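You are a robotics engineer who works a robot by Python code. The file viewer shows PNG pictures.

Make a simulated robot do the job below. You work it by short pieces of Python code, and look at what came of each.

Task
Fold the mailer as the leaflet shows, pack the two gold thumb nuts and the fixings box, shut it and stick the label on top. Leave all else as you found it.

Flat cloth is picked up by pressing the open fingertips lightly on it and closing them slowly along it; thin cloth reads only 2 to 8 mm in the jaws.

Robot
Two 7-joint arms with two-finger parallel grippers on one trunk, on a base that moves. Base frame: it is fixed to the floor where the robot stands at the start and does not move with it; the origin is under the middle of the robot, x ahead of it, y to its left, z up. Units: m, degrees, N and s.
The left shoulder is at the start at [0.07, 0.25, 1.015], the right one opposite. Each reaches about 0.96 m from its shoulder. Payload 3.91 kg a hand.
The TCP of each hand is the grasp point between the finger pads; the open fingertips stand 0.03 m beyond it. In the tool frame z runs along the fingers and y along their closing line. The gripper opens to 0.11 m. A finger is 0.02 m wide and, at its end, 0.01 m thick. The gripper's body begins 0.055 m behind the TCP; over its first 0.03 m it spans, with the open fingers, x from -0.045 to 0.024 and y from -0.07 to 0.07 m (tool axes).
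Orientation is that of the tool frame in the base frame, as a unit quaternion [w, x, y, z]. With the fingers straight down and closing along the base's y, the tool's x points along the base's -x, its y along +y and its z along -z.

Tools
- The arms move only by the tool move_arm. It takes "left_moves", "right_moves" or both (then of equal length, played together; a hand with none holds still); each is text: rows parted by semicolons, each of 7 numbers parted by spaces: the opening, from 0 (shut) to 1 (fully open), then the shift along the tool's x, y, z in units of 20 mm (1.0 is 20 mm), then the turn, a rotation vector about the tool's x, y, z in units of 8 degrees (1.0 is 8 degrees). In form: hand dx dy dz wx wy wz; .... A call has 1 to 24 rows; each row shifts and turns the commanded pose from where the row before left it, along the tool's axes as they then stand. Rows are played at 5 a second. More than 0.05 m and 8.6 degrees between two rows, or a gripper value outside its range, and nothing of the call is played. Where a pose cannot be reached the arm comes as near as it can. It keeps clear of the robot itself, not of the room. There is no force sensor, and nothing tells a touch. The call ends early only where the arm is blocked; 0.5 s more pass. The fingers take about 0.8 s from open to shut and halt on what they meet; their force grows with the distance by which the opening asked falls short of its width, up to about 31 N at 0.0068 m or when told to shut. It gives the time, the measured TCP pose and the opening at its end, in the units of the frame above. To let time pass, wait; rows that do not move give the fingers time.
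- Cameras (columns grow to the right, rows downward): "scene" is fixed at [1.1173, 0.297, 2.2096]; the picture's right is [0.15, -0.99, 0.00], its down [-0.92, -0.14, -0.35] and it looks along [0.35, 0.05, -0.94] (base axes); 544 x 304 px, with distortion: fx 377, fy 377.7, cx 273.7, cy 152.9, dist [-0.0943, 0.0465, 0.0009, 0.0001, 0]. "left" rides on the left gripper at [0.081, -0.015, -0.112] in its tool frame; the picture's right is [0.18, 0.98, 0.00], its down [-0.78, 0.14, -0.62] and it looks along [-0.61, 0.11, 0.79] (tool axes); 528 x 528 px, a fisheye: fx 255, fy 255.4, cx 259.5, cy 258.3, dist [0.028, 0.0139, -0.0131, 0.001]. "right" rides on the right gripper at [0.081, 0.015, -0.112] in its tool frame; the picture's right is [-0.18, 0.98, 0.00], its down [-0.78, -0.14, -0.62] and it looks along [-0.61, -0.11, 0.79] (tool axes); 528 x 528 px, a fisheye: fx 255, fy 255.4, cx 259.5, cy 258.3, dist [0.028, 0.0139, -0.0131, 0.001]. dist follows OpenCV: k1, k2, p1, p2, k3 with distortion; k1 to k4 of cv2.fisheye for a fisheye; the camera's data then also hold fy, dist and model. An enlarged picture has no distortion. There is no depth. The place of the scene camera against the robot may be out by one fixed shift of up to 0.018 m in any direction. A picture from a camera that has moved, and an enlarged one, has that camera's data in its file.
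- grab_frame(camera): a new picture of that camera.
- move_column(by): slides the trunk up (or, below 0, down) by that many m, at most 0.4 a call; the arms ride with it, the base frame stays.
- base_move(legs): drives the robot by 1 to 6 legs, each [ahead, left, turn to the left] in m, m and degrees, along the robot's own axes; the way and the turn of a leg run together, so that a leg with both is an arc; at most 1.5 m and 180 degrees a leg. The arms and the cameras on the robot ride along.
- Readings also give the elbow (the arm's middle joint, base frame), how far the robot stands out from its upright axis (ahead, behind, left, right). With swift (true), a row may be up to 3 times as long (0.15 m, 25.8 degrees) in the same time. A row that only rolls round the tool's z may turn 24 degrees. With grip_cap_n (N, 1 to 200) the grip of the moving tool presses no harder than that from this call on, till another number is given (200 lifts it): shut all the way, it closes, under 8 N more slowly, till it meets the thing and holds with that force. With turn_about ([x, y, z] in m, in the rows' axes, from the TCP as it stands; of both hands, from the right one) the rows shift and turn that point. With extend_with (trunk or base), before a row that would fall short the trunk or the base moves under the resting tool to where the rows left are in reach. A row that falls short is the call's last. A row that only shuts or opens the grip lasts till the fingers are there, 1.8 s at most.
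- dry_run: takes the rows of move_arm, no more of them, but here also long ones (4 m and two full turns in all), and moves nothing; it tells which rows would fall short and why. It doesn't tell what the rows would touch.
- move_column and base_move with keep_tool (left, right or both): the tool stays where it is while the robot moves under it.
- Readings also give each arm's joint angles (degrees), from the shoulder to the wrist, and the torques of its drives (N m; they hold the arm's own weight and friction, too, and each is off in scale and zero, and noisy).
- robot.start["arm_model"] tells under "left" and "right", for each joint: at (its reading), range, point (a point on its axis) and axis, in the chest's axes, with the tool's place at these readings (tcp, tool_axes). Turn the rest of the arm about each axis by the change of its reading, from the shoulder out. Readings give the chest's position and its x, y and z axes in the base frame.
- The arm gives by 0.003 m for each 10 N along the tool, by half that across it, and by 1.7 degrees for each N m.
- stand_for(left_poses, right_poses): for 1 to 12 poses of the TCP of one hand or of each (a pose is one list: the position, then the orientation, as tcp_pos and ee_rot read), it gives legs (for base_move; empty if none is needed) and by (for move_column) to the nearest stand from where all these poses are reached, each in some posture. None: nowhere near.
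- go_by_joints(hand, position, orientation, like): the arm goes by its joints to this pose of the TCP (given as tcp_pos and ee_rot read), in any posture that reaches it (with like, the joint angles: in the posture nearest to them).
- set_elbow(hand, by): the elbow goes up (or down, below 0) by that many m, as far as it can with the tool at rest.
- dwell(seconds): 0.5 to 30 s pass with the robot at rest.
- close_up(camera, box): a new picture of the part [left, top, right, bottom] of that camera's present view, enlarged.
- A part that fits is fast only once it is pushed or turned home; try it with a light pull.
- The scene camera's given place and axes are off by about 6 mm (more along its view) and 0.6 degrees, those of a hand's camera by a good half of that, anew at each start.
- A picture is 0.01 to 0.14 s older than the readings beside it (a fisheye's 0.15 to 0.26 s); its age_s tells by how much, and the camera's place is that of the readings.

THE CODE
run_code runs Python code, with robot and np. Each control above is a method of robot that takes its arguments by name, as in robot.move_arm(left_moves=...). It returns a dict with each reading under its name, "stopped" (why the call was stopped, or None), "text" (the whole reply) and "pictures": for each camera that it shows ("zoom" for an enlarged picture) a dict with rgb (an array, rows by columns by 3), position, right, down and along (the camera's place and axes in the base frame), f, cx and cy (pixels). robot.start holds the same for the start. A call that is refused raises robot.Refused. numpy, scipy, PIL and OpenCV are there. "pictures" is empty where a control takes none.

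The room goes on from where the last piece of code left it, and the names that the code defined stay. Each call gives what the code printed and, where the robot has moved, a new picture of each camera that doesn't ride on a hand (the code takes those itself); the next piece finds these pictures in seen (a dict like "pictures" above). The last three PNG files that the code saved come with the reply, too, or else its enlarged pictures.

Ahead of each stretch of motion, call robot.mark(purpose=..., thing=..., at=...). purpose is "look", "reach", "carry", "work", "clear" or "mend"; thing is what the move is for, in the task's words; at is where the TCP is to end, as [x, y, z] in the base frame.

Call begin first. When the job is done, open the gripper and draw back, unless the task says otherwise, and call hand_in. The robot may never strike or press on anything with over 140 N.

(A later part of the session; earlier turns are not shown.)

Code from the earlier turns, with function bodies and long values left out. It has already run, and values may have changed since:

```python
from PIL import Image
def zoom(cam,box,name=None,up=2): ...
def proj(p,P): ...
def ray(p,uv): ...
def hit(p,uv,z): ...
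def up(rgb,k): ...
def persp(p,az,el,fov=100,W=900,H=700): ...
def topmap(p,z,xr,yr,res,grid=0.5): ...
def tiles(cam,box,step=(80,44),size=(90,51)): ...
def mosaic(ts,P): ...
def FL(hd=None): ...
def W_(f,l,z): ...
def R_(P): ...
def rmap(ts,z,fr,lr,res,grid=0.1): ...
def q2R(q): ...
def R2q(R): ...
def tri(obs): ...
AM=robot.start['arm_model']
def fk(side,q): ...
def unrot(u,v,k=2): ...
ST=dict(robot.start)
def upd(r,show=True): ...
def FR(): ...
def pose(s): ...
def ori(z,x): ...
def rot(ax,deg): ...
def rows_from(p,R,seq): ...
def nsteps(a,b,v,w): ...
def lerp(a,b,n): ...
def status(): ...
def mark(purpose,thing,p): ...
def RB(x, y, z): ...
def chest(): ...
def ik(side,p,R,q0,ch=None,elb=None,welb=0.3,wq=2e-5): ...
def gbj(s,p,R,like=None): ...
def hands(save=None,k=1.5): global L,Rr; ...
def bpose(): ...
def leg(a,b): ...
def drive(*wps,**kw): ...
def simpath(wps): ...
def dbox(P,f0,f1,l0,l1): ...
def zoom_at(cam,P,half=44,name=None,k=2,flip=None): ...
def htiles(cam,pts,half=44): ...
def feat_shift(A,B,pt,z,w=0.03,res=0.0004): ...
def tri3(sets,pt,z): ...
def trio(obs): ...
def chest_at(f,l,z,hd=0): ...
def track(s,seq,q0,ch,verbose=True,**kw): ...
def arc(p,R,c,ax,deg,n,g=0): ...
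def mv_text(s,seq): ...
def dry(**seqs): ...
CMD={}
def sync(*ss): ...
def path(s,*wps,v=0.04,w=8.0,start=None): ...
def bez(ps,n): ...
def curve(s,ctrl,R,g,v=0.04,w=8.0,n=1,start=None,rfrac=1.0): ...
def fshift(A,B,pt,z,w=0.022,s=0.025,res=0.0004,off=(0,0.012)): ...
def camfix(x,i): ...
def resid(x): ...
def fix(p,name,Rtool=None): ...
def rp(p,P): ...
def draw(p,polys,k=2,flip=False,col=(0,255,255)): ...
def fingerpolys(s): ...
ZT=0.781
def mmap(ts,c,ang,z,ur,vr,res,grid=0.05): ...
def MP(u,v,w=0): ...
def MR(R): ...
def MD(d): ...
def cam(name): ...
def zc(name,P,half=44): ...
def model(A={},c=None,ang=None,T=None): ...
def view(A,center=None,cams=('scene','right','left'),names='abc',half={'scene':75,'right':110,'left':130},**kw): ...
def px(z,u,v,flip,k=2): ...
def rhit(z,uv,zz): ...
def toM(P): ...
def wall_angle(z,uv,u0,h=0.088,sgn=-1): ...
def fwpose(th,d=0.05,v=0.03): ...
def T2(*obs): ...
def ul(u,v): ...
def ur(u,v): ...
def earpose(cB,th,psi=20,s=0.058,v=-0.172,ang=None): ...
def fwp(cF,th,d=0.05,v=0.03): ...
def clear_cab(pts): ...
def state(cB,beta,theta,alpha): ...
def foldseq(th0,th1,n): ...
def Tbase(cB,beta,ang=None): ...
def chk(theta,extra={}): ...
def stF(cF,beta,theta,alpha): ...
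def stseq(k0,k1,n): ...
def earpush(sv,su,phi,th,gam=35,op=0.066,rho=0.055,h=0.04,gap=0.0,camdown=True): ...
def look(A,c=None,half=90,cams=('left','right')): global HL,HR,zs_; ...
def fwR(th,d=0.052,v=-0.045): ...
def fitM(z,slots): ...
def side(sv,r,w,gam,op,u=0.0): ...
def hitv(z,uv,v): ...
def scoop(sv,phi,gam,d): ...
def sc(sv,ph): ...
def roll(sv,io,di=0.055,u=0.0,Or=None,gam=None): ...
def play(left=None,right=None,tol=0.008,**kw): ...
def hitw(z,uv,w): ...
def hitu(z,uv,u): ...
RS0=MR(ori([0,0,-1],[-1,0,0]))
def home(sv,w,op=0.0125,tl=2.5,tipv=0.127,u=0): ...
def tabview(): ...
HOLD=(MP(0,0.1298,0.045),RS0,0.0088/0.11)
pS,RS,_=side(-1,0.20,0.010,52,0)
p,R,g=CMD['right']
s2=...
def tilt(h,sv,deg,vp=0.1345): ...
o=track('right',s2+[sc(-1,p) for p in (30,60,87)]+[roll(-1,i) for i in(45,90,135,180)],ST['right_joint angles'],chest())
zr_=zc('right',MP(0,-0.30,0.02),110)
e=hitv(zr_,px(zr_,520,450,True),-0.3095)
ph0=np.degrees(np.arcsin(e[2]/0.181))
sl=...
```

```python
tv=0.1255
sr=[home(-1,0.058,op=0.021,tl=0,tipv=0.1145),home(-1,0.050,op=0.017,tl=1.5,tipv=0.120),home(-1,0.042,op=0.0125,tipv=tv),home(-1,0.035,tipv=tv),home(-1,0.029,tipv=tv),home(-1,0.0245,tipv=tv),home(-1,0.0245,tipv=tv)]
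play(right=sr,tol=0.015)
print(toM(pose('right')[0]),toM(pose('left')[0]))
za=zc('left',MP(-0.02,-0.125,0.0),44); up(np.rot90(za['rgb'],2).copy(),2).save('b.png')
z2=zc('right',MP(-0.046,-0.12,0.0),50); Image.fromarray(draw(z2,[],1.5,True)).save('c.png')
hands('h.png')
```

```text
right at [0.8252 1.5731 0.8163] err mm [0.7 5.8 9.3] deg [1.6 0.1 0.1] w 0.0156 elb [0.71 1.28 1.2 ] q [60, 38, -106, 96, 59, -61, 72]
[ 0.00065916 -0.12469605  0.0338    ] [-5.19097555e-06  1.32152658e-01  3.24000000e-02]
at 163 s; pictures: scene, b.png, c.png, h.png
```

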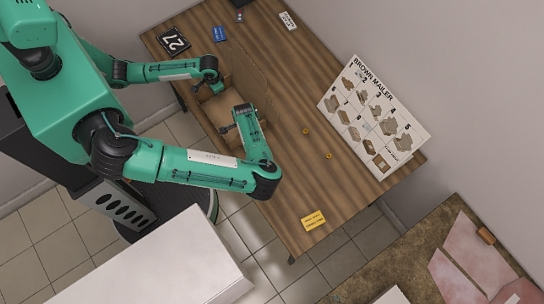

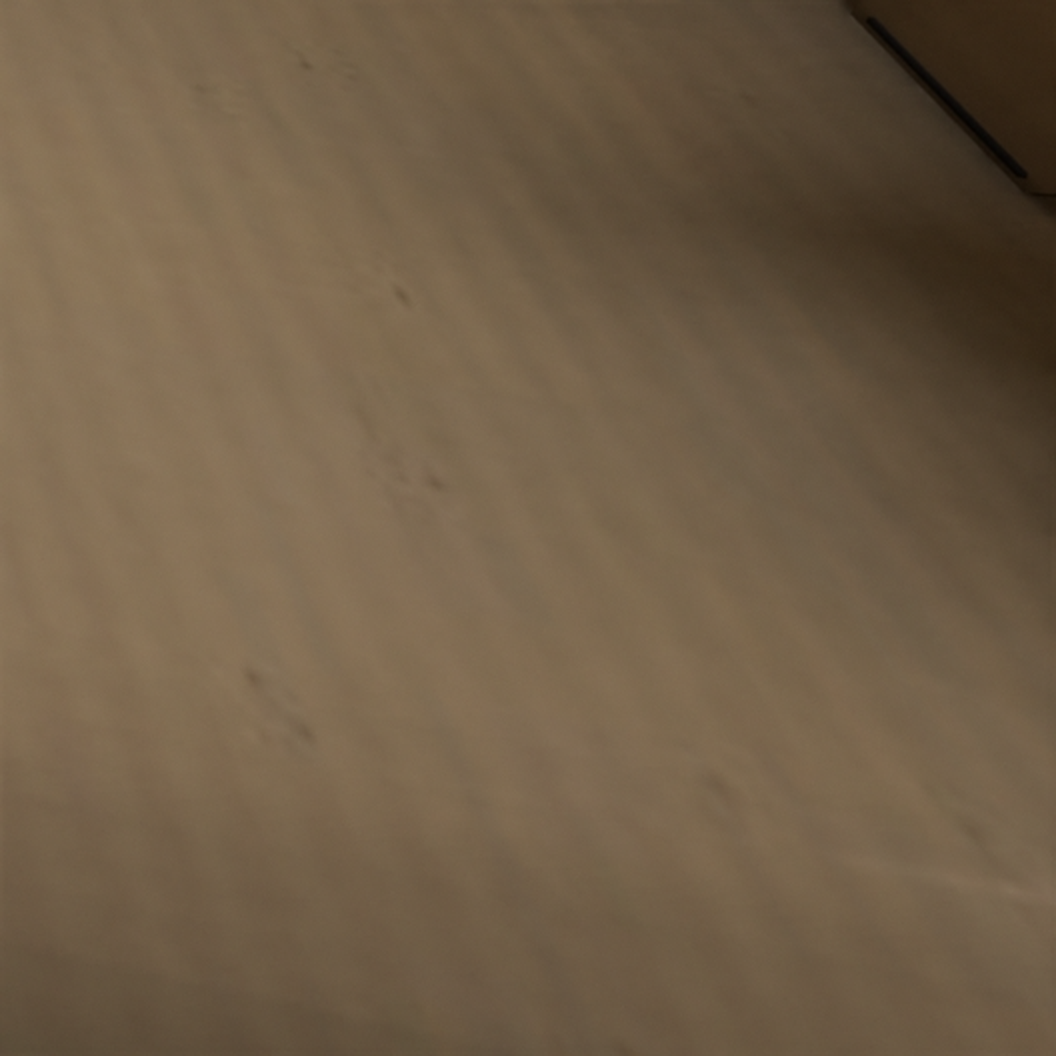

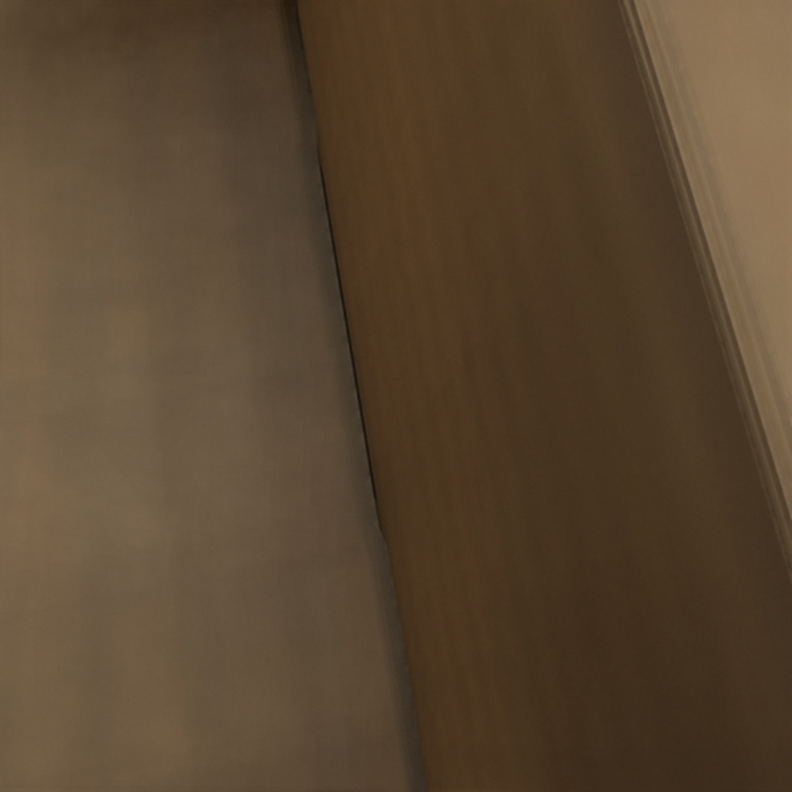

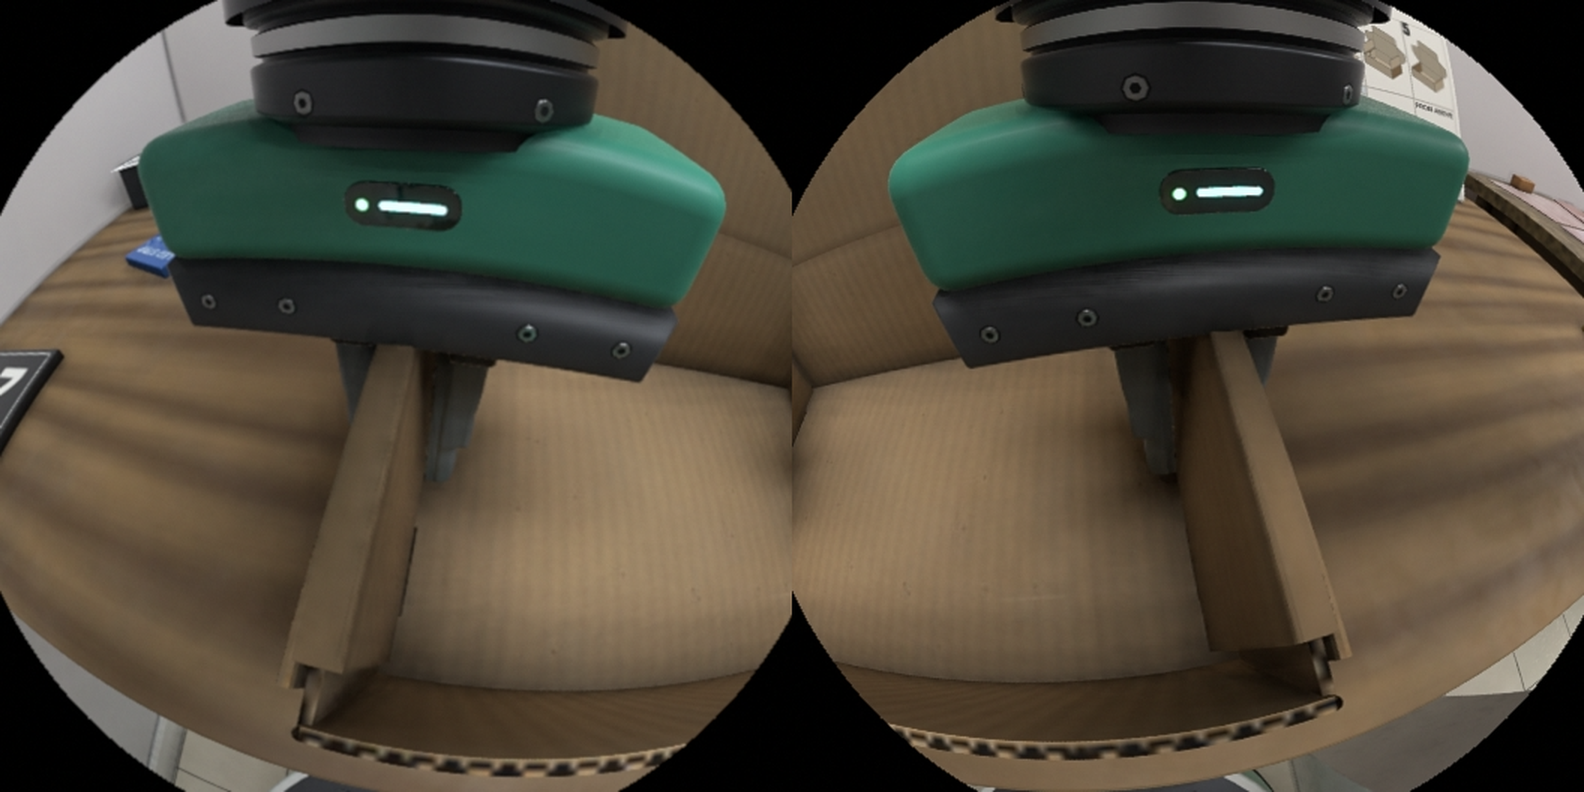

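```python
import inspect
status()
hands('h.png')
```

```text
t 162.5 base [0.336 1.748] hd 2.2 chest z 1.366 out [0.544, 0.29, 0.34, 0.563]
left p [0.8245 1.83   0.8149] z [-0.001  0.039 -0.999] x [-1.     0.001  0.001] w 0.0127 elb [0.509 2.019 0.98 ] q [14.2, 3.9, -35.3, 87.2, 9.4, -97.8, 32.6]
right p [0.8252 1.5731 0.8163] z [-0.002 -0.016 -1.   ] x [-1.    -0.002  0.002] w 0.0156 elb [0.707 1.277 1.199] q [60.1, 38.1, -106.1, 95.8, 58.9, -61.3, 71.7]
at 163 s; pictures: h.png
```

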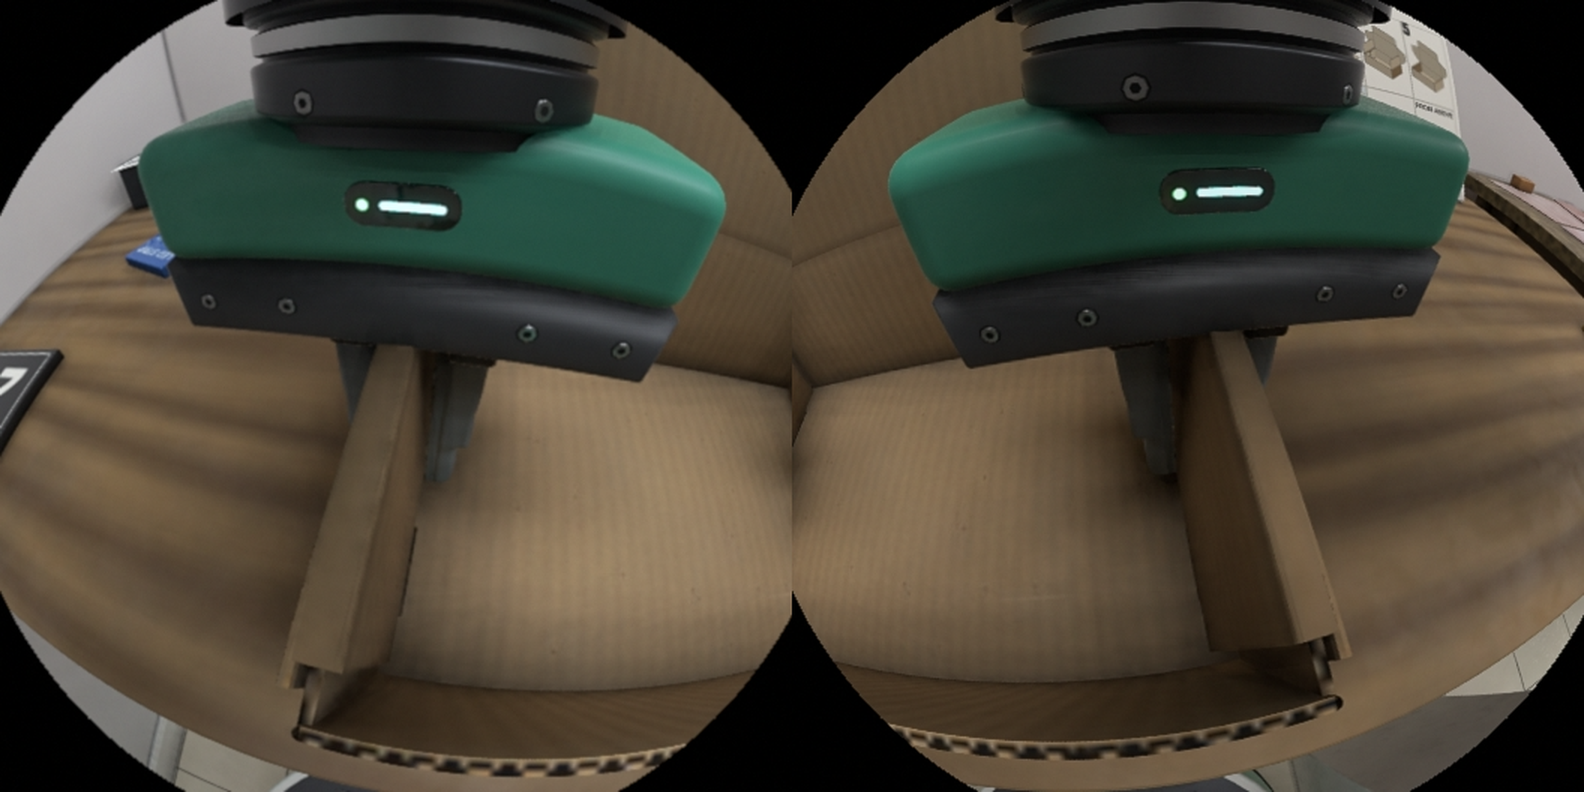

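```python
mark('work','right side wall of the mailer',home(-1,0.038,tipv=0.127)[0])
seq=path('right',(*home(-1,0.040,tipv=0.123),2),(*home(-1,0.039,tipv=0.127),2))
play(right=seq,tol=0.02)
print(toM(pose('right')[0]).round(4))
zr=zc('right',MP(-0.046,-0.12,0),70); zl=zc('left',MP(-0.046,0.12,0),70)
Image.fromarray(np.hstack([np.rot90(zl['rgb'],2),np.rot90(zr['rgb'],2)])).save('z.png')
hands('h.png')
```

```text
right at [0.8213 1.5662 0.8203] err mm [-3.2  0.4 -1.2] deg [ 0.4  0.2 -0.1] w 0.0129 elb [0.71 1.28 1.2 ] q [60, 39, -106, 97, 59, -63, 72]
[-0.0032 -0.1316  0.0378]
at 164 s; pictures: scene, z.png, h.png
```

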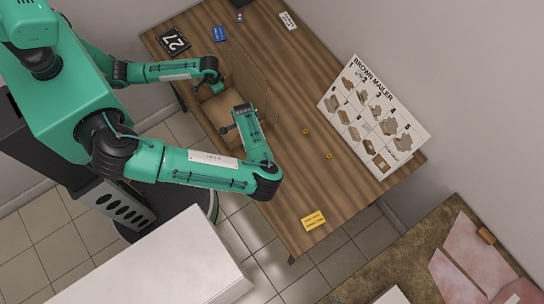

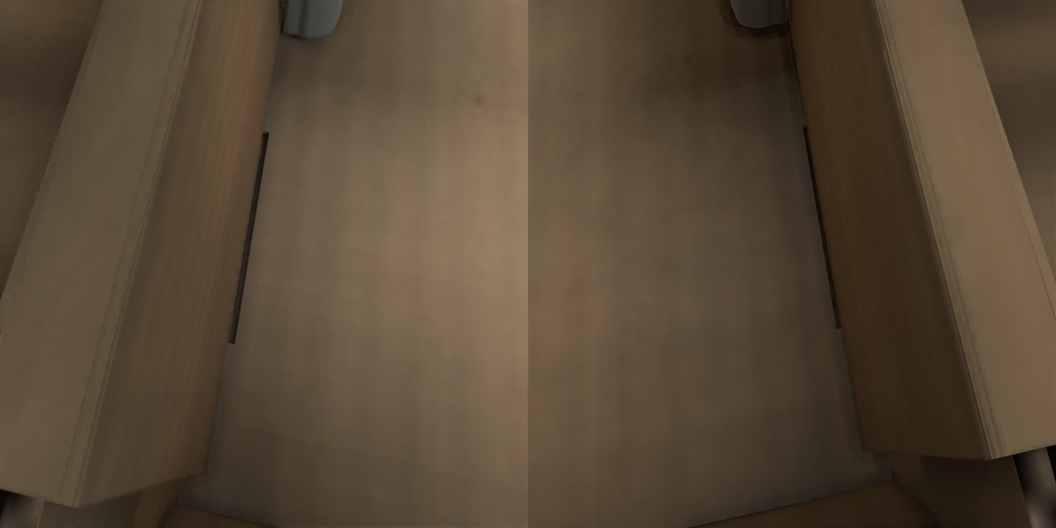

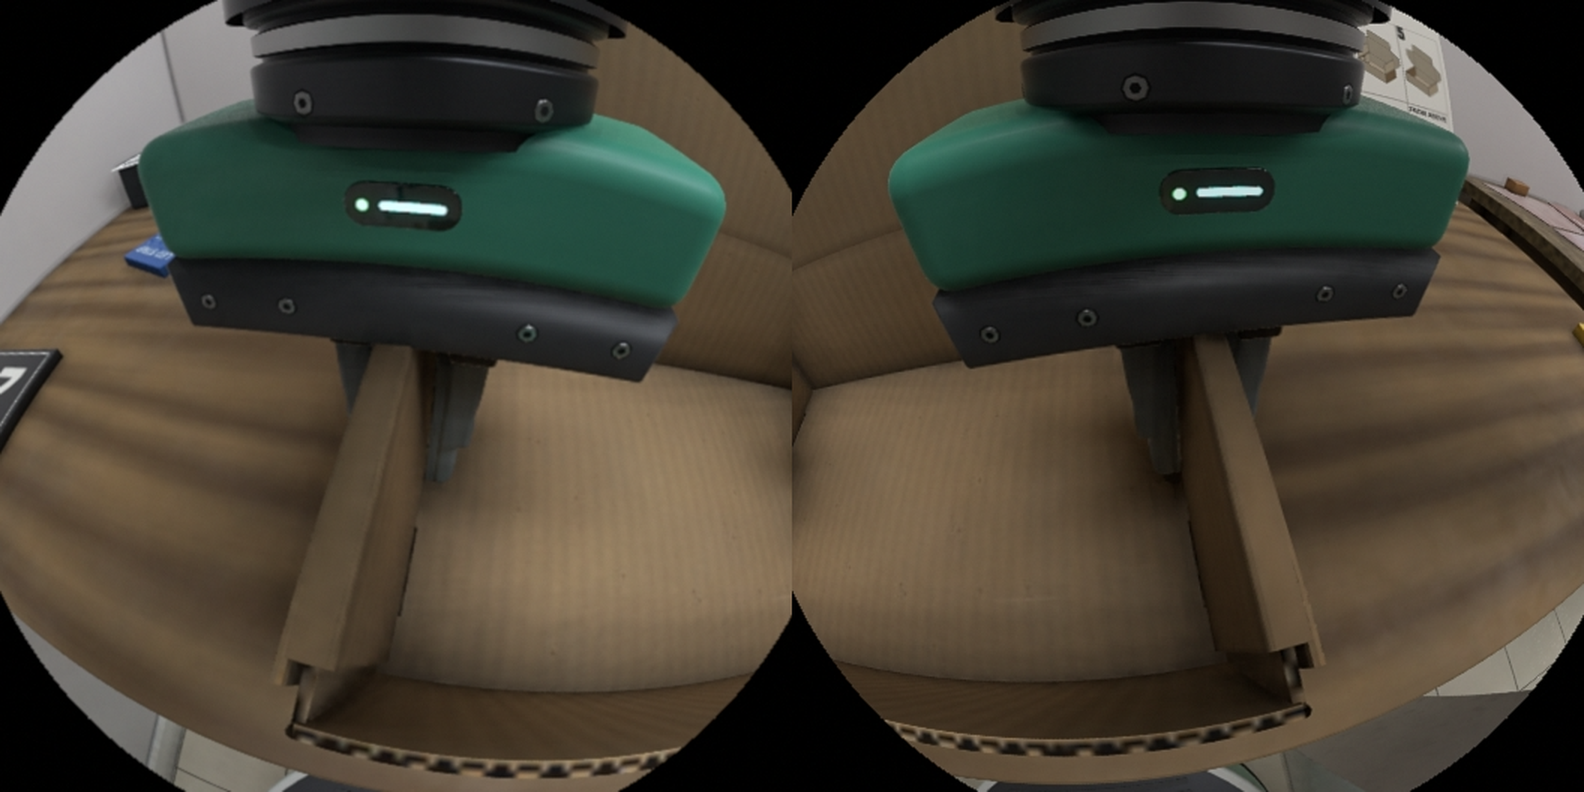

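```python
mark('work','right side wall of the mailer',home(-1,0.032,tipv=0.127)[0])
seq=path('right',(*home(-1,0.031,tipv=0.127),1),(*home(-1,0.0245,tipv=0.127),1))
play(right=seq,tol=0.02)
print(toM(pose('right')[0]).round(4),toM(pose('left')[0]).round(4))
zr=zc('right',MP(-0.046,-0.12,0),70); zl=zc('left',MP(-0.046,0.12,0),70)
Image.fromarray(np.hstack([np.rot90(zl['rgb'],2),np.rot90(zr['rgb'],2)])).save('z.png')
hands('h.png')
```

```text
right at [0.8229 1.5678 0.8146] err mm [-1.6  1.9  7.6] deg [ 0.4 -0.  -0.2] w 0.012 elb [0.71 1.28 1.2 ] q [60, 38, -106, 96, 58, -62, 72]
[-0.0016 -0.13    0.0321] [0.0006 0.1305 0.033 ]
at 165 s; pictures: scene, z.png, h.png
```

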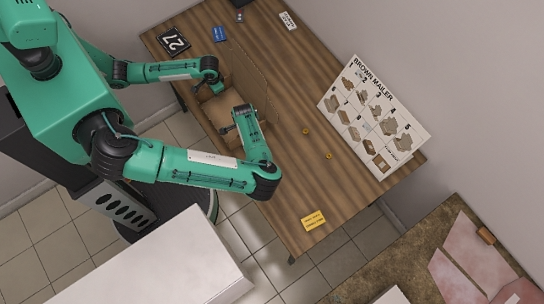

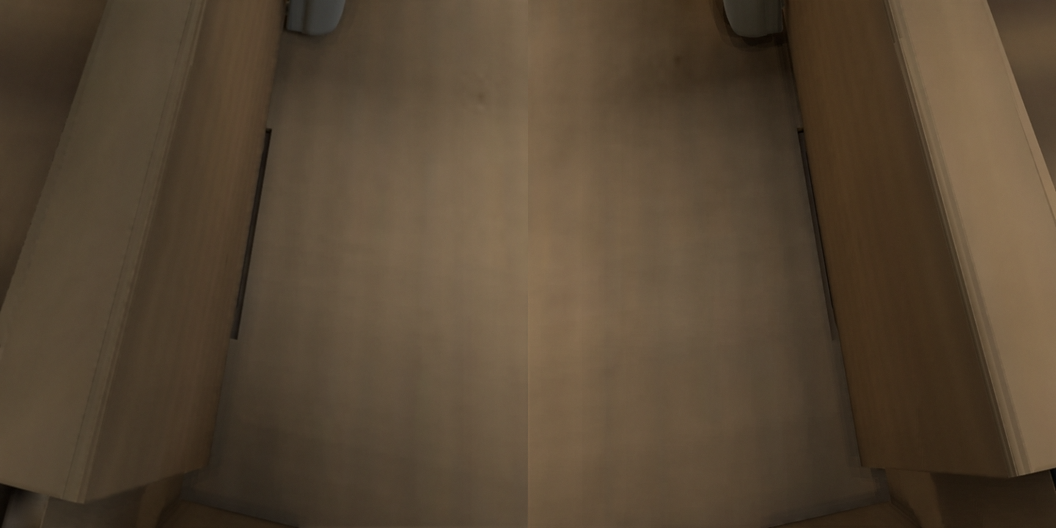

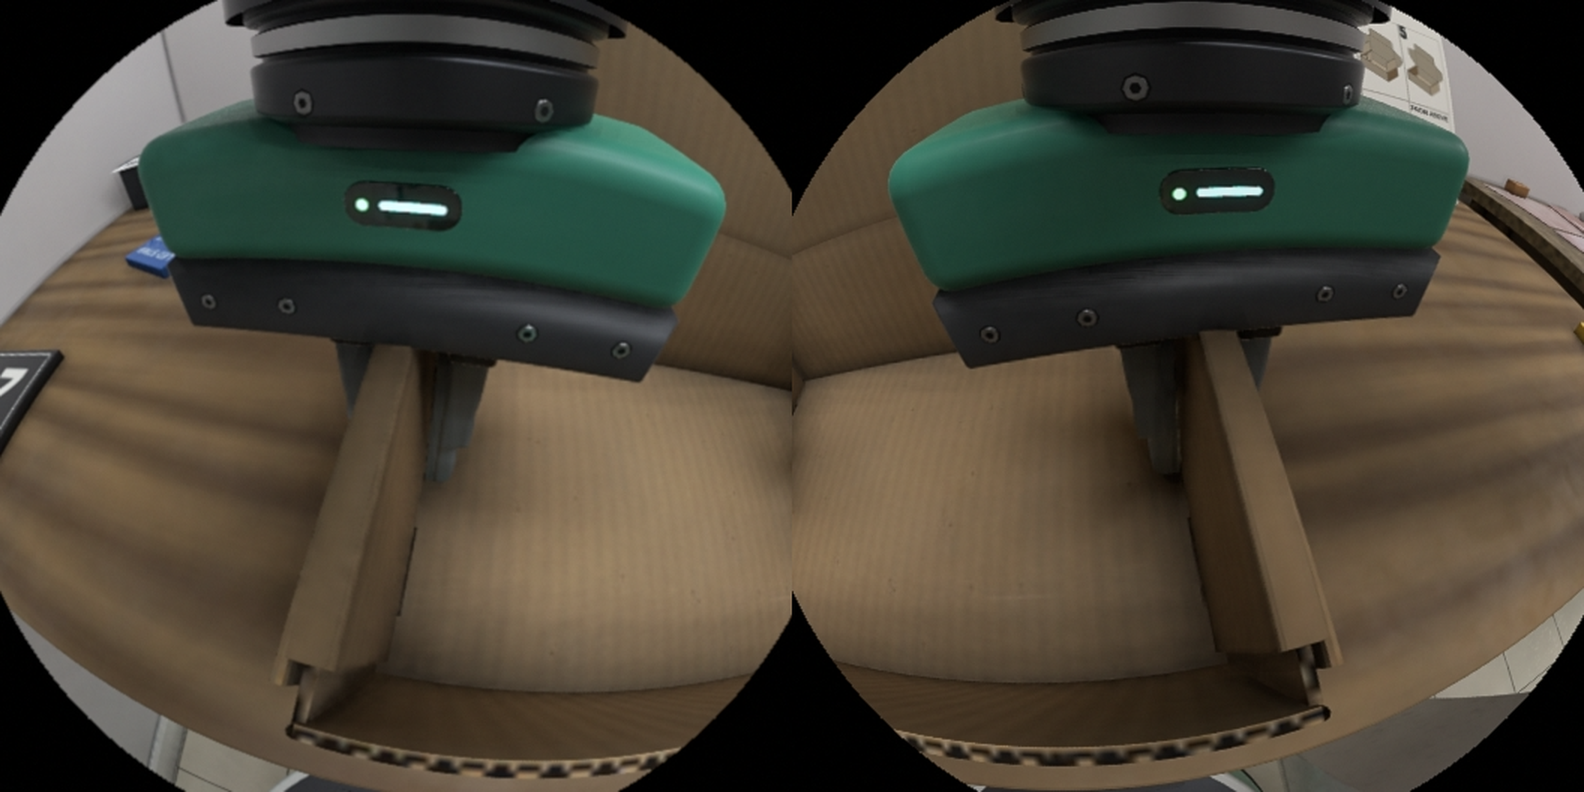

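```python
p0,R0,g0=CMD['right']
mark('clear','right side wall of the mailer',p0+[0,0,0.03])
seq=[(p0,R0,0.032/0.11),(p0+[0,0,0.012],R0,0.04/0.11),(p0+[0,0,0.03],R0,0.045/0.11)]
play(right=seq,tol=0.02)
print(toM(pose('right')[0]).round(4),toM(pose('left')[0]).round(4))
zr=zc('right',MP(-0.046,-0.12,0),70); zl=zc('left',MP(-0.046,0.12,0),70)
Image.fromarray(np.hstack([np.rot90(zl['rgb'],2),np.rot90(zr['rgb'],2)])).save('z.png')
hands('h.png')
```

```text
right at [0.8228 1.5658 0.8369] err mm [-1.7 -0.  -0.1] deg [0.1 0.1 0.5] w 0.045 elb [0.71 1.27 1.21] q [62, 39, -106, 99, 59, -65, 73]
[-0.0017 -0.132   0.0544] [0.0006 0.1305 0.0329]
at 166 s; pictures: scene, z.png, h.png
```

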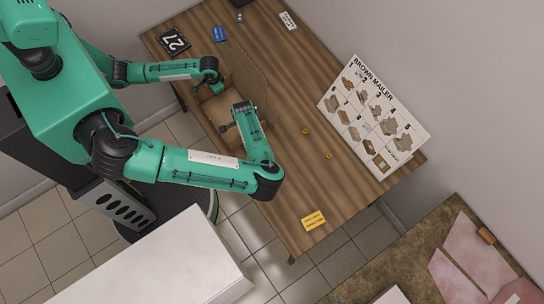

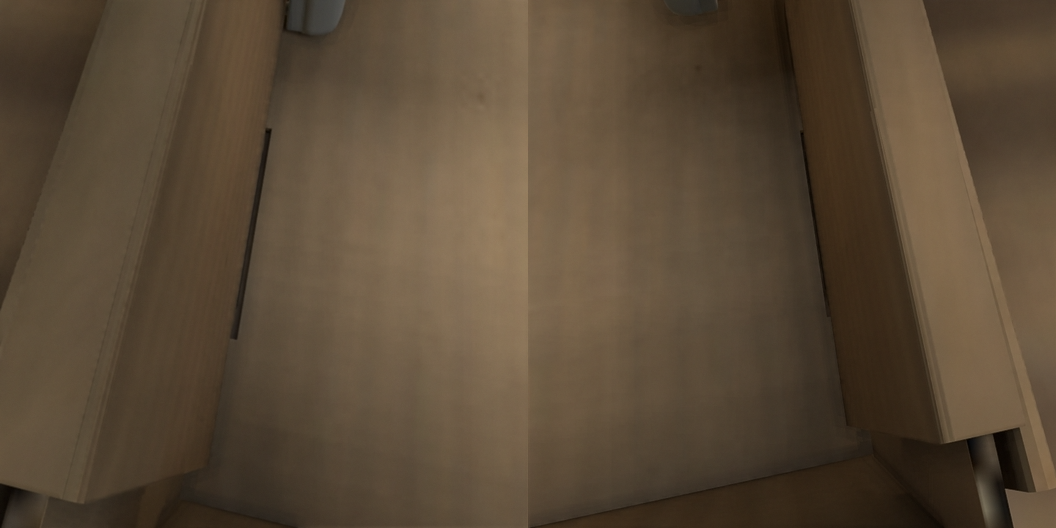

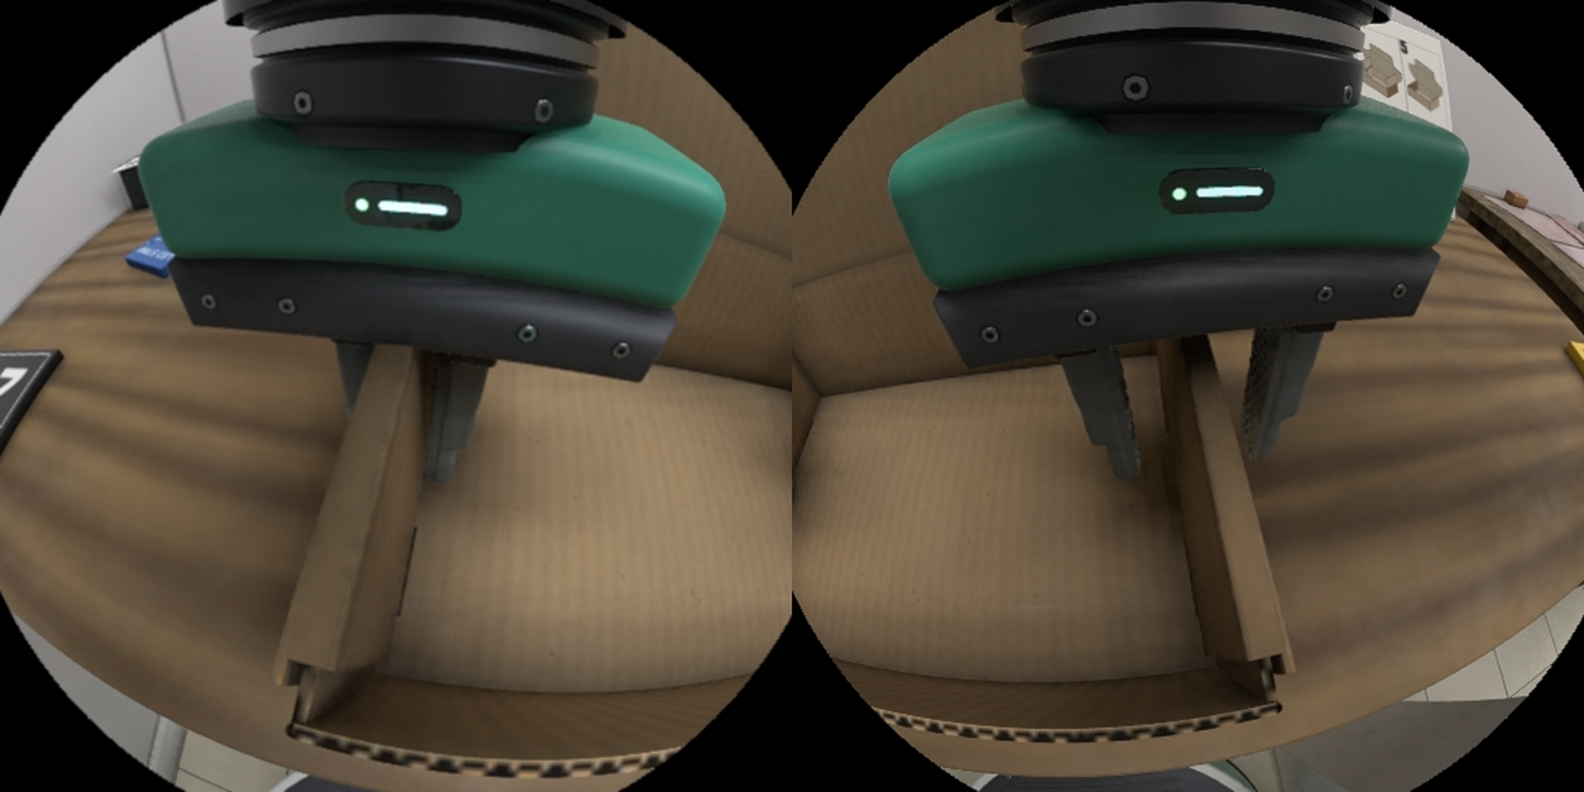

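```python
z1=zc('scene',[1.045,1.46,0.79],26); z2=zc('scene',[1.06,1.32,0.79],26); z3=zc('scene',[0.845,1.145,0.79],26)
print(z1['rgb'].shape)
Image.fromarray(np.vstack([z['rgb'] for z in(z1,z2,z3)])).save('z.png')
zs_=zc('scene',MP(0.05,0,0.15),80); up(zs_['rgb'],2).save('a.png')
```

```text
(307, 544, 3)
at 166 s; pictures: z.png, a.png
```

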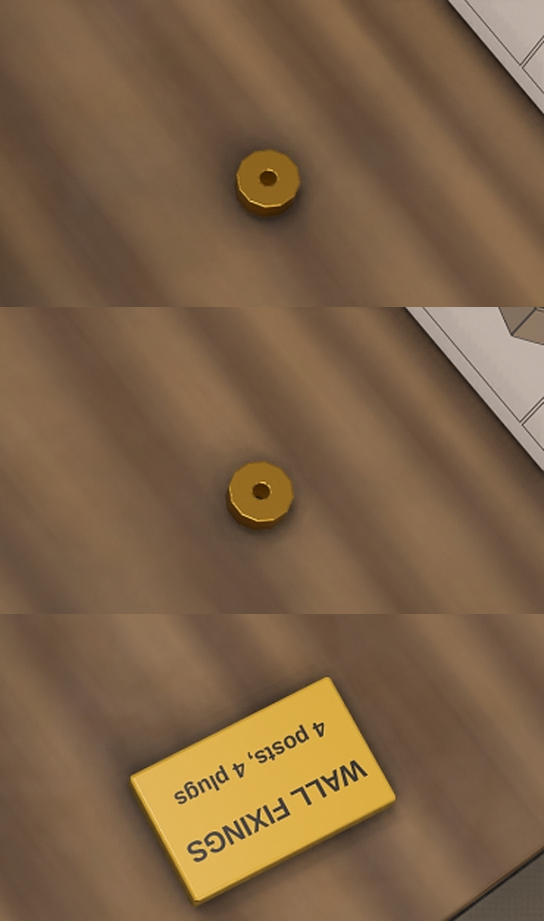

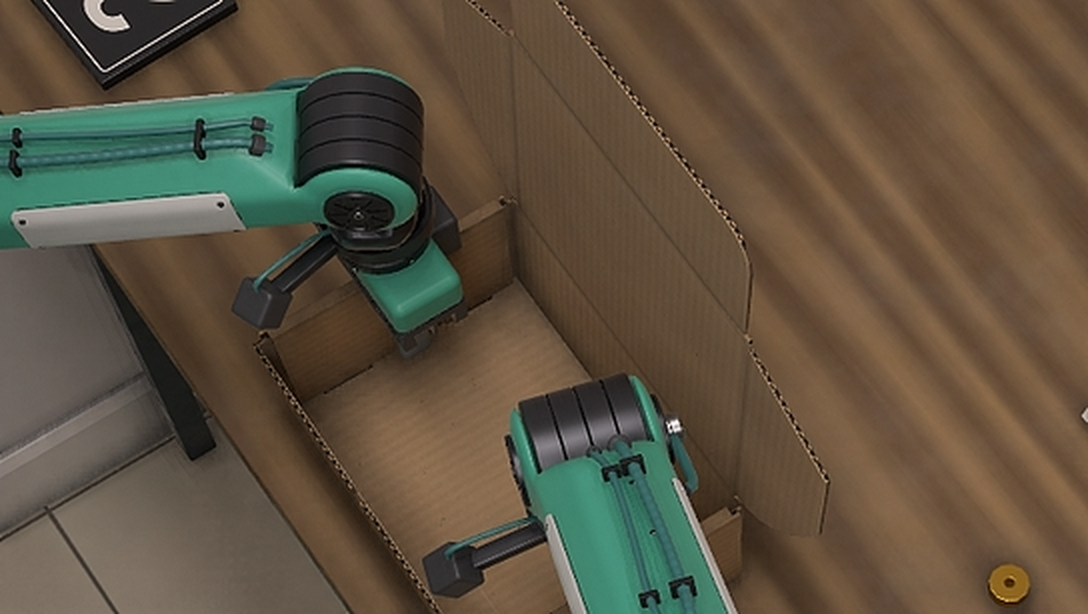

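```python
for h in(0.012,0.016,0.02):
    print(h,rhit(z1,(268,178),ZT+h).round(4),rhit(z2,(261,184),ZT+h).round(4))
print('dia',np.linalg.norm(rhit(z1,(237,178),ZT+.016)-rhit(z1,(299,178),ZT+.016)),np.linalg.norm(rhit(z2,(229,184),ZT+.016)-rhit(z2,(293,184),ZT+.016)))
cs=np.array([rhit(z3,uv,ZT+0.02) for uv in[(131,162),(329,63),(396,183),(196,286)]]); print(cs.round(4),cs.mean(0).round(4))
for i in range(4):
    d=cs[(i+1)%4]-cs[i]; print(np.linalg.norm(d).round(4),np.degrees(np.arctan2(d[1],d[0])).round(1))
print('cam',R_(z1['position']).round(3))
N1=rhit(z1,(268,178),ZT+.016);N2=rhit(z2,(261,184),ZT+.016);FX=cs.mean(0)
for s in('left','right'):
    print(AM[s]['range'])
    q,e,pts=ik(s,*pose(s),ST[s+'_joint angles']); print(pts.round(3),np.linalg.norm(pts[3]-pts[1]),np.linalg.norm(pts[5]-pts[3]),np.linalg.norm(pose(s)[0]-pts[5]))
print(chest())
for nm,P in(('N1',N1),('N2',N2),('FX',FX)):
    for tl in(0,10,20,30):
        R=ori([np.sin(np.radians(tl)),0,-np.cos(np.radians(tl))],[-1,0,0])
        tip=np.array([P[0],P[1],ZT+0.005]); q,e,pts=ik('right',tip-0.029*R[:,2],R,ST['right_joint angles'])
        print(nm,tl,q.round(0),round(e,4),pts[3].round(2),clear_cab(pts).round(3))
```

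```text
0.012 [1.0435 1.4595 0.793 ] [1.0566 1.3163 0.793 ]
0.016 [1.0421 1.4582 0.797 ] [1.0553 1.3154 0.797 ]
0.02 [1.0408 1.4569 0.801 ] [1.0539 1.3145 0.801 ]
dia 0.024933750500983027 0.025189644160552454
[[0.8036 1.1694 0.801 ]
 [0.8861 1.1572 0.801 ]
 [0.8792 1.1075 0.801 ]
 [0.7963 1.1193 0.801 ]] [0.8413 1.1383 0.801 ]
0.0833 -8.4
0.0501 -97.8
0.0838 171.9
0.0506 81.7
cam [0.555 1.002 2.237]
[[-66.0, 170.0], [-23.0, 147.0], [-147.0, 147.0], [2.0, 144.0], [-164.0, 164.0], [-115.0, 115.0], [-172.0, 172.0]]
[[0.401 1.922 1.368]
 [0.398 1.998 1.368]
 [0.427 2.007 1.253]
 [0.512 2.018 0.985]
 [0.615 1.956 0.978]
 [0.825 1.82  1.005]
 [0.825 1.823 0.95 ]] 0.4004243721121532 0.3705220922394717 0.19001148695479111
[[-66.0, 170.0], [-23.0, 147.0], [-147.0, 147.0], [2.0, 144.0], [-164.0, 164.0], [-115.0, 115.0], [-172.0, 172.0]]
[[0.415 1.574 1.368]
 [0.418 1.498 1.368]
 [0.503 1.426 1.323]
 [0.708 1.272 1.209]
 [0.755 1.362 1.145]
 [0.823 1.574 1.027]
 [0.823 1.571 0.972]] 0.4005358489735162 0.37054991443127994 0.1900077121420502
(array([0.34201456, 1.7459297 , 1.3676    ]), array([[ 0.99924962, -0.03901201,  0.00256494],
       [ 0.03901201,  0.99924962, -0.00108677],
       [-0.0025    ,  0.0012    ,  1.        ]]))
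N1 0 [ 60.  28. -92.  47.  80. -61.  24.] 0.0 [0.74 1.34 1.19] 0.317
N1 10 [ 61.  33. -97.  58.  73. -50.  36.] 0.0 [0.73 1.31 1.2 ] 0.32
N1 20 [  62.   36. -103.   66.   60.  -40.   51.] 0.0 [0.72 1.29 1.21] 0.324
N1 30 [  60.   39. -103.   72.   39.  -36.   69.] 0.0 [0.7  1.27 1.2 ] 0.312
N2 0 [ 59.  30. -85.  29.  86. -61.   1.] 0.0 [0.73 1.33 1.18] 0.311
N2 10 [ 58.  38. -89.  46.  82. -49.  12.] 0.0 [0.7  1.28 1.19] 0.307
N2 20 [ 59.  43. -96.  55.  76. -36.  24.] 0.0 [0.69 1.25 1.21] 0.309
N2 30 [  61.   46. -106.   61.   60.  -22.   45.] 0.0 [0.68 1.23 1.22] 0.313
FX 0 [ 52.  67. -95.  67.  91. -47.   3.] 0.0 [0.57 1.14 1.26] 0.262
FX 10 [ 51.  71. -98.  73.  88. -33.   7.] 0.0 [0.55 1.13 1.27] 0.245
FX 20 [  54.   73. -106.   77.   81.  -19.   16.] 0.0 [0.54 1.13 1.28] 0.224
FX 30 [  50.   75. -107.   80.   39.   -7.   57.] 0.0 [0.52 1.12 1.28] 0.194
at 166 s; pictures: none, as the robot has not moved
```

```python
UH=0.0865; WH=0.088
def lidf(L,uh=None,wh=None):
    a=np.radians(L); return np.array([UH if uh is None else uh,0,WH if wh is None else wh]),np.array([-np.sin(a),0,np.cos(a)]),np.array([-np.cos(a),0,-np.sin(a)])
def dust(sv,th,L,sg=0,s0=0.142,d0=0.06,op=0.0,back=0,uh=None,wh=None,off=0):
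    H,s,d=lidf(L,uh,wh); t=np.radians(th); V=np.array([0,sv,0.]); e=np.cos(t)*V+np.sin(t)*d; n=-np.sin(t)*V+np.cos(t)*d; g=np.radians(sg)
    z=-np.cos(g)*s-np.sin(g)*e; x=np.cos(g)*e-np.sin(g)*s
    p=H+V*0.122+s*s0+e*d0-back*z+off*n
    return MP(*p),MR(ori(z,x)),op/0.11
def tuck(T,L,sg=45,e0=0.06,v0=-0.10,op=0.0,back=0,uh=None,wh=None,cs=1,off=0):
    H,s,d=lidf(L,uh,wh); t=np.radians(T); e=np.cos(t)*s+np.sin(t)*d; n=-np.sin(t)*s+np.cos(t)*d; V=np.array([0,1.,0]); g=np.radians(sg)
    z=-np.cos(g)*e+np.sin(g)*V; x=cs*(np.sin(g)*e+np.cos(g)*V)
    p=H+s*0.1695+e*e0+V*v0-back*z+off*n
    return MP(*p),MR(ori(z,x)),op/0.11
def show(s,seq,q0,ch,k=3):
    o=track(s,seq,q0,ch,verbose=False)
    for i in sorted(set(list(range(0,len(seq),k))+[len(seq)-1])):
        q,e,pts=o[i]; print('  ',i,q.round(0),'e %.3f'%e,'elb',pts[3].round(2),'wr',pts[5].round(2),'cab %.2f'%clear_cab(pts))
    return o[-1][0]
for sg,Lm in((0,52),(25,48)):
  for s,sv in(('right',-1),('left',1)):
    print('plan sg',sg,s)
    seq=path(s,dust(sv,0,0,sg))+[dust(sv,th,0,sg) for th in np.linspace(0,95,13)]+[dust(sv,95,L,sg) for L in np.linspace(0,Lm,8)]
    show(s,seq,ST[s+'_joint angles'],chest(),5)
for sg,cs in((45,1),(60,1),(45,-1),(70,-1)):
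    print('tuck upright',sg,cs)
    seq=path('right',tuck(0,-5,sg,cs=cs))+[tuck(T,-5,sg,cs=cs) for T in np.linspace(0,110,15)]
    show('right',seq,ST['right_joint angles'],chest(),5)
for sg,cs in((60,1),(80,1),(80,-1)):
    print('tuck at 40',sg,cs)
    seq=path('right',tuck(0,40,sg,cs=cs))+[tuck(T,40,sg,cs=cs) for T in np.linspace(0,105,15)]
    show('right',seq,ST['right_joint angles'],chest(),5)
```

```text
.  128.    9.  -79.  109.] e 0.000 elb [0.68 1.23 1.22] wr [0.66 1.58 1.1 ] cab 0.25
   32 [  53.   43. -116.  124.  -17.  -85.  118.] e 0.000 elb [0.66 1.25 1.18] wr [0.61 1.58 1.03] cab 0.19
plan sg 0 left
   0 [ 16.   5. -37.  88.  12. -98.  26.] e 0.000 elb [0.52 2.03 0.99] wr [0.83 1.83 1.02] cab 0.53
   5 [  27.   12.  -41.   93.   26. -105.   -5.] e 0.000 elb [0.58 2.08 1.02] wr [0.87 1.85 1.1 ] cab 0.59
   10 [  38.   18.  -45.   95.   40. -110.  -37.] e 0.000 elb [0.64 2.12 1.08] wr [0.9  1.87 1.19] cab 0.66
   15 [  36.   16.  -40.   99.   37. -115.  -22.] e 0.000 elb [0.63 2.11 1.06] wr [0.89 1.87 1.2 ] cab 0.65
   20 [  35.   16.  -45.  103.   39. -115.   24.] e 0.000 elb [0.63 2.1  1.06] wr [0.86 1.85 1.2 ] cab 0.62
   25 [  36.   13.  -48.  102.   38. -115.   59.] e 0.000 elb [0.64 2.08 1.06] wr [0.85 1.81 1.2 ] cab 0.59
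   30 [ 21.  25. -66. 120.  -4. -90.  72.] e 0.000 elb [0.54 2.15 1.03] wr [0.66 1.81 1.1 ] cab 0.46
   32 [ 16.  27. -74. 116. -27. -80.  82.] e 0.000 elb [0.5  2.17 1.02] wr [0.61 1.81 1.03] cab 0.43
plan sg 25 right
   0 [  64.   41. -106.  100.   59.  -62.   65.] e 0.000 elb [0.71 1.26 1.22] wr [0.83 1.56 1.04] cab 0.31
   5 [  72.   50. -107.  105.   69.  -51.   20.] e 0.000 elb [0.69 1.22 1.28] wr [0.85 1.5  1.11] cab 0.35
   10 [  76.   55. -102.  101.   94.  -51.  -40.] e 0.000 elb [0.67 1.19 1.31] wr [0.9  1.45 1.17] cab 0.38
   15 [  76.   60. -101.  110.   81.  -47.  -14.] e 0.000 elb [0.64 1.17 1.31] wr [0.85 1.45 1.18] cab 0.37
   20 [ 68.  57. -96. 122.  47. -59.  51.] e 0.000 elb [0.65 1.18 1.28] wr [0.79 1.51 1.18] cab 0.35
   25 [ 64.  47. -91. 122.  39. -81.  88.] e 0.000 elb [0.69 1.23 1.24] wr [0.77 1.59 1.18] cab 0.34
   30 [  46.   46. -106.  126.  -23.  -89.  110.] e 0.000 elb [0.64 1.23 1.16] wr [0.62 1.59 1.05] cab 0.19
   32 [  41.   42. -111.  118.  -43.  -93.  117.] e 0.000 elb [0.62 1.25 1.13] wr [0.58 1.59 0.98] cab 0.13
plan sg 25 left
   0 [ 15.   6. -36.  89.  12. -96.  26.] e 0.000 elb [0.52 2.03 0.99] wr [0.83 1.83 1.02] cab 0.54
   5 [ 22.  16. -37.  98.  32. -94.  -7.] e 0.000 elb [0.55 2.1  1.01] wr [0.85 1.89 1.1 ] cab 0.61
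   10 [ 31.  21. -34.  97.  54. -95. -43.] e 0.000 elb [0.6  2.14 1.06] wr [0.9  1.95 1.17] cab 0.70
   15 [ 26.  21. -31. 106.  46. -94. -27.] e 0.000 elb [0.57 2.14 1.04] wr [0.85 1.95 1.18] cab 0.68
   20 [ 18.  12. -31. 116.  18. -98.  10.] e 0.000 elb [0.53 2.08 1.  ] wr [0.79 1.88 1.18] cab 0.60
   25 [  16.    1.  -35.  113.   -5. -106.   36.] e 0.000 elb [0.52 2.   0.99] wr [0.77 1.81 1.18] cab 0.53
   30 [ -4.  15. -49. 118. -40. -68.  59.] e 0.000 elb [0.38 2.08 0.98] wr [0.62 1.81 1.05] cab 0.43
   32 [ -7.  18. -53. 110. -63. -58.  80.] e 0.000 elb [0.36 2.1  0.98] wr [0.58 1.81 0.98] cab 0.41
tuck upright 45 1
   0 [  62.   40. -103.   98.   66.  -65.   74.] e 0.000 elb [0.71 1.27 1.22] wr [0.84 1.57 1.05] cab 0.32
   5 [ 65.  45. -90.  95.  92. -67.  89.] e 0.000 elb [0.7  1.24 1.24] wr [0.91 1.52 1.13] cab 0.34
   10 [ 67.  49. -81.  95. 110. -63. 113.] e 0.000 elb [0.68 1.22 1.26] wr [0.94 1.48 1.21] cab 0.35
   15 [ 66.  56. -80. 107. 102. -45. 125.] e 0.000 elb [0.65 1.19 1.27] wr [0.89 1.46 1.23] cab 0.35
   20 [ 43.  62. -70. 121.  44. -20. 140.] e 0.000 elb [0.57 1.16 1.22] wr [0.78 1.46 1.16] cab 0.28
   25 [  2.  46. -34. 114.   1.   4. 127.] e 0.000 elb [0.45 1.22 1.08] wr [0.73 1.46 1.04] cab 0.12
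   27 [ -3.  37. -28. 106.  -5.  20. 116.] e 0.000 elb [0.43 1.27 1.04] wr [0.74 1.46 0.99] cab 0.08
tuck upright 60 1
   0 [  62.   40. -103.   97.   67.  -65.   73.] e 0.000 elb [0.71 1.27 1.22] wr [0.84 1.56 1.05] cab 0.32
   5 [ 63.  45. -89.  93.  98. -66.  79.] e 0.000 elb [0.69 1.24 1.23] wr [0.92 1.51 1.12] cab 0.33
   10 [ 62.  50. -79.  92. 120. -61.  97.] e 0.000 elb [0.67 1.21 1.24] wr [0.94 1.45 1.17] cab 0.33
   15 [ 59.  55. -75.  99. 127. -47. 107.] e 0.000 elb [0.64 1.19 1.25] wr [0.92 1.43 1.19] cab 0.32
   20 [ 45.  62. -69. 113. 116. -21.  77.] e 0.000 elb [0.58 1.16 1.23] wr [0.82 1.43 1.15] cab 0.28
   25 [  5.  46. -30. 111. 124. -23.  14.] e 0.000 elb [0.47 1.22 1.09] wr [0.77 1.43 1.06] cab 0.13
   28 [ -3.  30. -16. 102. 129. -40. -22.] e 0.000 elb [0.43 1.31 1.02] wr [0.78 1.43 1.  ] cab 0.06
tuck upright 45 -1
   0 [  64.   41. -106.  101.   59.  -62.   66.] e 0.000 elb [0.71 1.26 1.22] wr [0.82 1.57 1.05] cab 0.31
   5 [  72.   50. -103.  107.   71.  -47.   25.] e 0.000 elb [0.69 1.21 1.28] wr [0.85 1.52 1.13] cab 0.36
   10 [ 72.  53. -91. 102. 105. -48. -35.] e 0.000 elb [0.67 1.2  1.29] wr [0.91 1.47 1.21] cab 0.37
   15 [ 70.  57. -85. 107. 104. -43. -56.] e 0.000 elb [0.65 1.18 1.29] wr [0.89 1.46 1.23] cab 0.36
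   20 [ 46.  63. -73. 121.  41. -19. -37.] e 0.000 elb [0.58 1.16 1.23] wr [0.78 1.46 1.16] cab 0.29
   25 [  1.  45. -34. 114.  -3.   4. -50.] e 0.000 elb [0.45 1.22 1.08] wr [0.73 1.46 1.04] cab 0.12
   27 [ -3.  36. -27. 106.  -8.  20. -62.] e 0.000 elb [0.43 1.27 1.04] wr [0.74 1.46 0.99] cab 0.08
tuck upright 70 -1
   0 [  63.   42. -106.  101.   57.  -60.   68.] e 0.000 elb [0.7  1.26 1.22] wr [0.82 1.56 1.05] cab 0.31
   5 [  69.   53. -104.  109.   65.  -34.   33.] e 0.000 elb [0.67 1.2  1.27] wr [0.83 1.49 1.11] cab 0.33
   10 [ 58.  57. -81. 102. 120. -35. -49.] e 0.000 elb [0.63 1.18 1.25] wr [0.88 1.43 1.15] cab 0.32
   15 [ 50.  54. -66.  96. 136. -49. -84.] e 0.000 elb [0.63 1.19 1.21] wr [0.92 1.42 1.16] cab 0.29
   20 [  33.   57.  -54.  107.  131.  -33. -122.] e 0.000 elb [0.57 1.18 1.18] wr [0.84 1.42 1.13] cab 0.24
   25 [   9.   46.  -31.  105.  131.  -36. -172.] e 0.000 elb [0.49 1.22 1.09] wr [0.8  1.42 1.06] cab 0.13
   28 [   1.    3.   12.  104.   90.  -79. -172.] e 0.049 elb [0.44 1.48 0.97] wr [0.8  1.42 1.05] cab 0.07
tuck at 40 60 1
   0 [  61.   42. -103.  101.   63.  -61.   74.] e 0.000 elb [0.7  1.25 1.22] wr [0.82 1.56 1.04] cab 0.30
   5 [ 56.  58. -93. 113.  81. -40.  80.] e 0.000 elb [0.62 1.18 1.24] wr [0.79 1.48 1.1 ] cab 0.29
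   10 [ 45.  69. -84. 124. 104. -12.  80.] e 0.000 elb [0.55 1.14 1.25] wr [0.72 1.43 1.12] cab 0.26
   15 [ -4.  61. -38. 125. 119. -10.  34.] e 0.000 elb [0.43 1.16 1.16] wr [0.66 1.43 1.07] cab 0.17
   20 [-23.  29. -10. 113. 127. -41. -25.] e 0.000 elb [0.31 1.31 1.03] wr [0.65 1.43 0.97] cab 0.05
   25 [-15.  15.  -4.  93. 133. -70. -67.] e 0.000 elb [0.34 1.4  0.99] wr [0.7  1.43 0.89] cab 0.01
   26 [-12.  13.  -3.  89. 133. -75. -74.] e 0.000 elb [0.36 1.4  0.98] wr [0.71 1.43 0.87] cab 0.01
tuck at 40 80 1
   0 [  61.   42. -103.  100.   65.  -61.   71.] e 0.000 elb [0.7  1.25 1.22] wr [0.83 1.56 1.04] cab 0.31
   5 [ 55.  56. -90. 107.  98. -45.  60.] e 0.000 elb [0.63 1.19 1.23] wr [0.82 1.47 1.08] cab 0.29
   10 [ 35.  64. -71. 112. 139. -35.  38.] e 0.000 elb [0.55 1.15 1.21] wr [0.77 1.41 1.08] cab 0.24
   15 [ 15.  63. -54. 115. 156. -33.  10.] e 0.000 elb [0.49 1.15 1.18] wr [0.73 1.41 1.05] cab 0.19
   20 [ -0.  54. -40. 109. 152. -41. -30.] e 0.000 elb [0.44 1.18 1.12] wr [0.71 1.41 1.  ] cab 0.12
   25 [ -3.  43. -31.  98. 146. -55. -66.] e 0.000 elb [0.43 1.24 1.06] wr [0.73 1.41 0.94] cab 0.07
   27 [ -2.  39. -29.  93. 143. -61. -79.] e 0.000 elb [0.43 1.26 1.05] wr [0.75 1.41 0.92] cab 0.06
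tuck at 40 80 -1
   0 [  62.   41. -107.  103.   53.  -62.   72.] e 0.000 elb [0.7  1.26 1.22] wr [0.8  1.57 1.04] cab 0.30
   5 [  61.   53. -108.  119.   20.  -46.   64.] e 0.000 elb [0.65 1.2  1.24] wr [0.72 1.52 1.07] cab 0.25
   10 [  52.   64. -101.  122.  -13.  -18.   58.] e 0.000 elb [0.58 1.15 1.25] wr [0.69 1.46 1.07] cab 0.22
   15 [ 22.  66. -63. 118. -25.  19.  38.] e 0.000 elb [0.51 1.14 1.2 ] wr [0.72 1.42 1.07] cab 0.21
   20 [ 13.  63. -52. 115. -25.  33.  11.] e 0.000 elb [0.49 1.15 1.18] wr [0.73 1.41 1.05] cab 0.19
   25 [ -1.  53. -38. 109. -29.  41. -29.] e 0.000 elb [0.44 1.19 1.12] wr [0.71 1.41 1.  ] cab 0.12
   30 [ -4.  42. -30.  98. -36.  56. -65.] e 0.000 elb [0.42 1.24 1.06] wr [0.73 1.41 0.94] cab 0.07
   32 [ -2.  38. -28.  93. -38.  62. -78.] e 0.000 elb [0.43 1.26 1.04] wr [0.75 1.41 0.92] cab 0.06
at 166 s; pictures: none, as the robot has not moved
```

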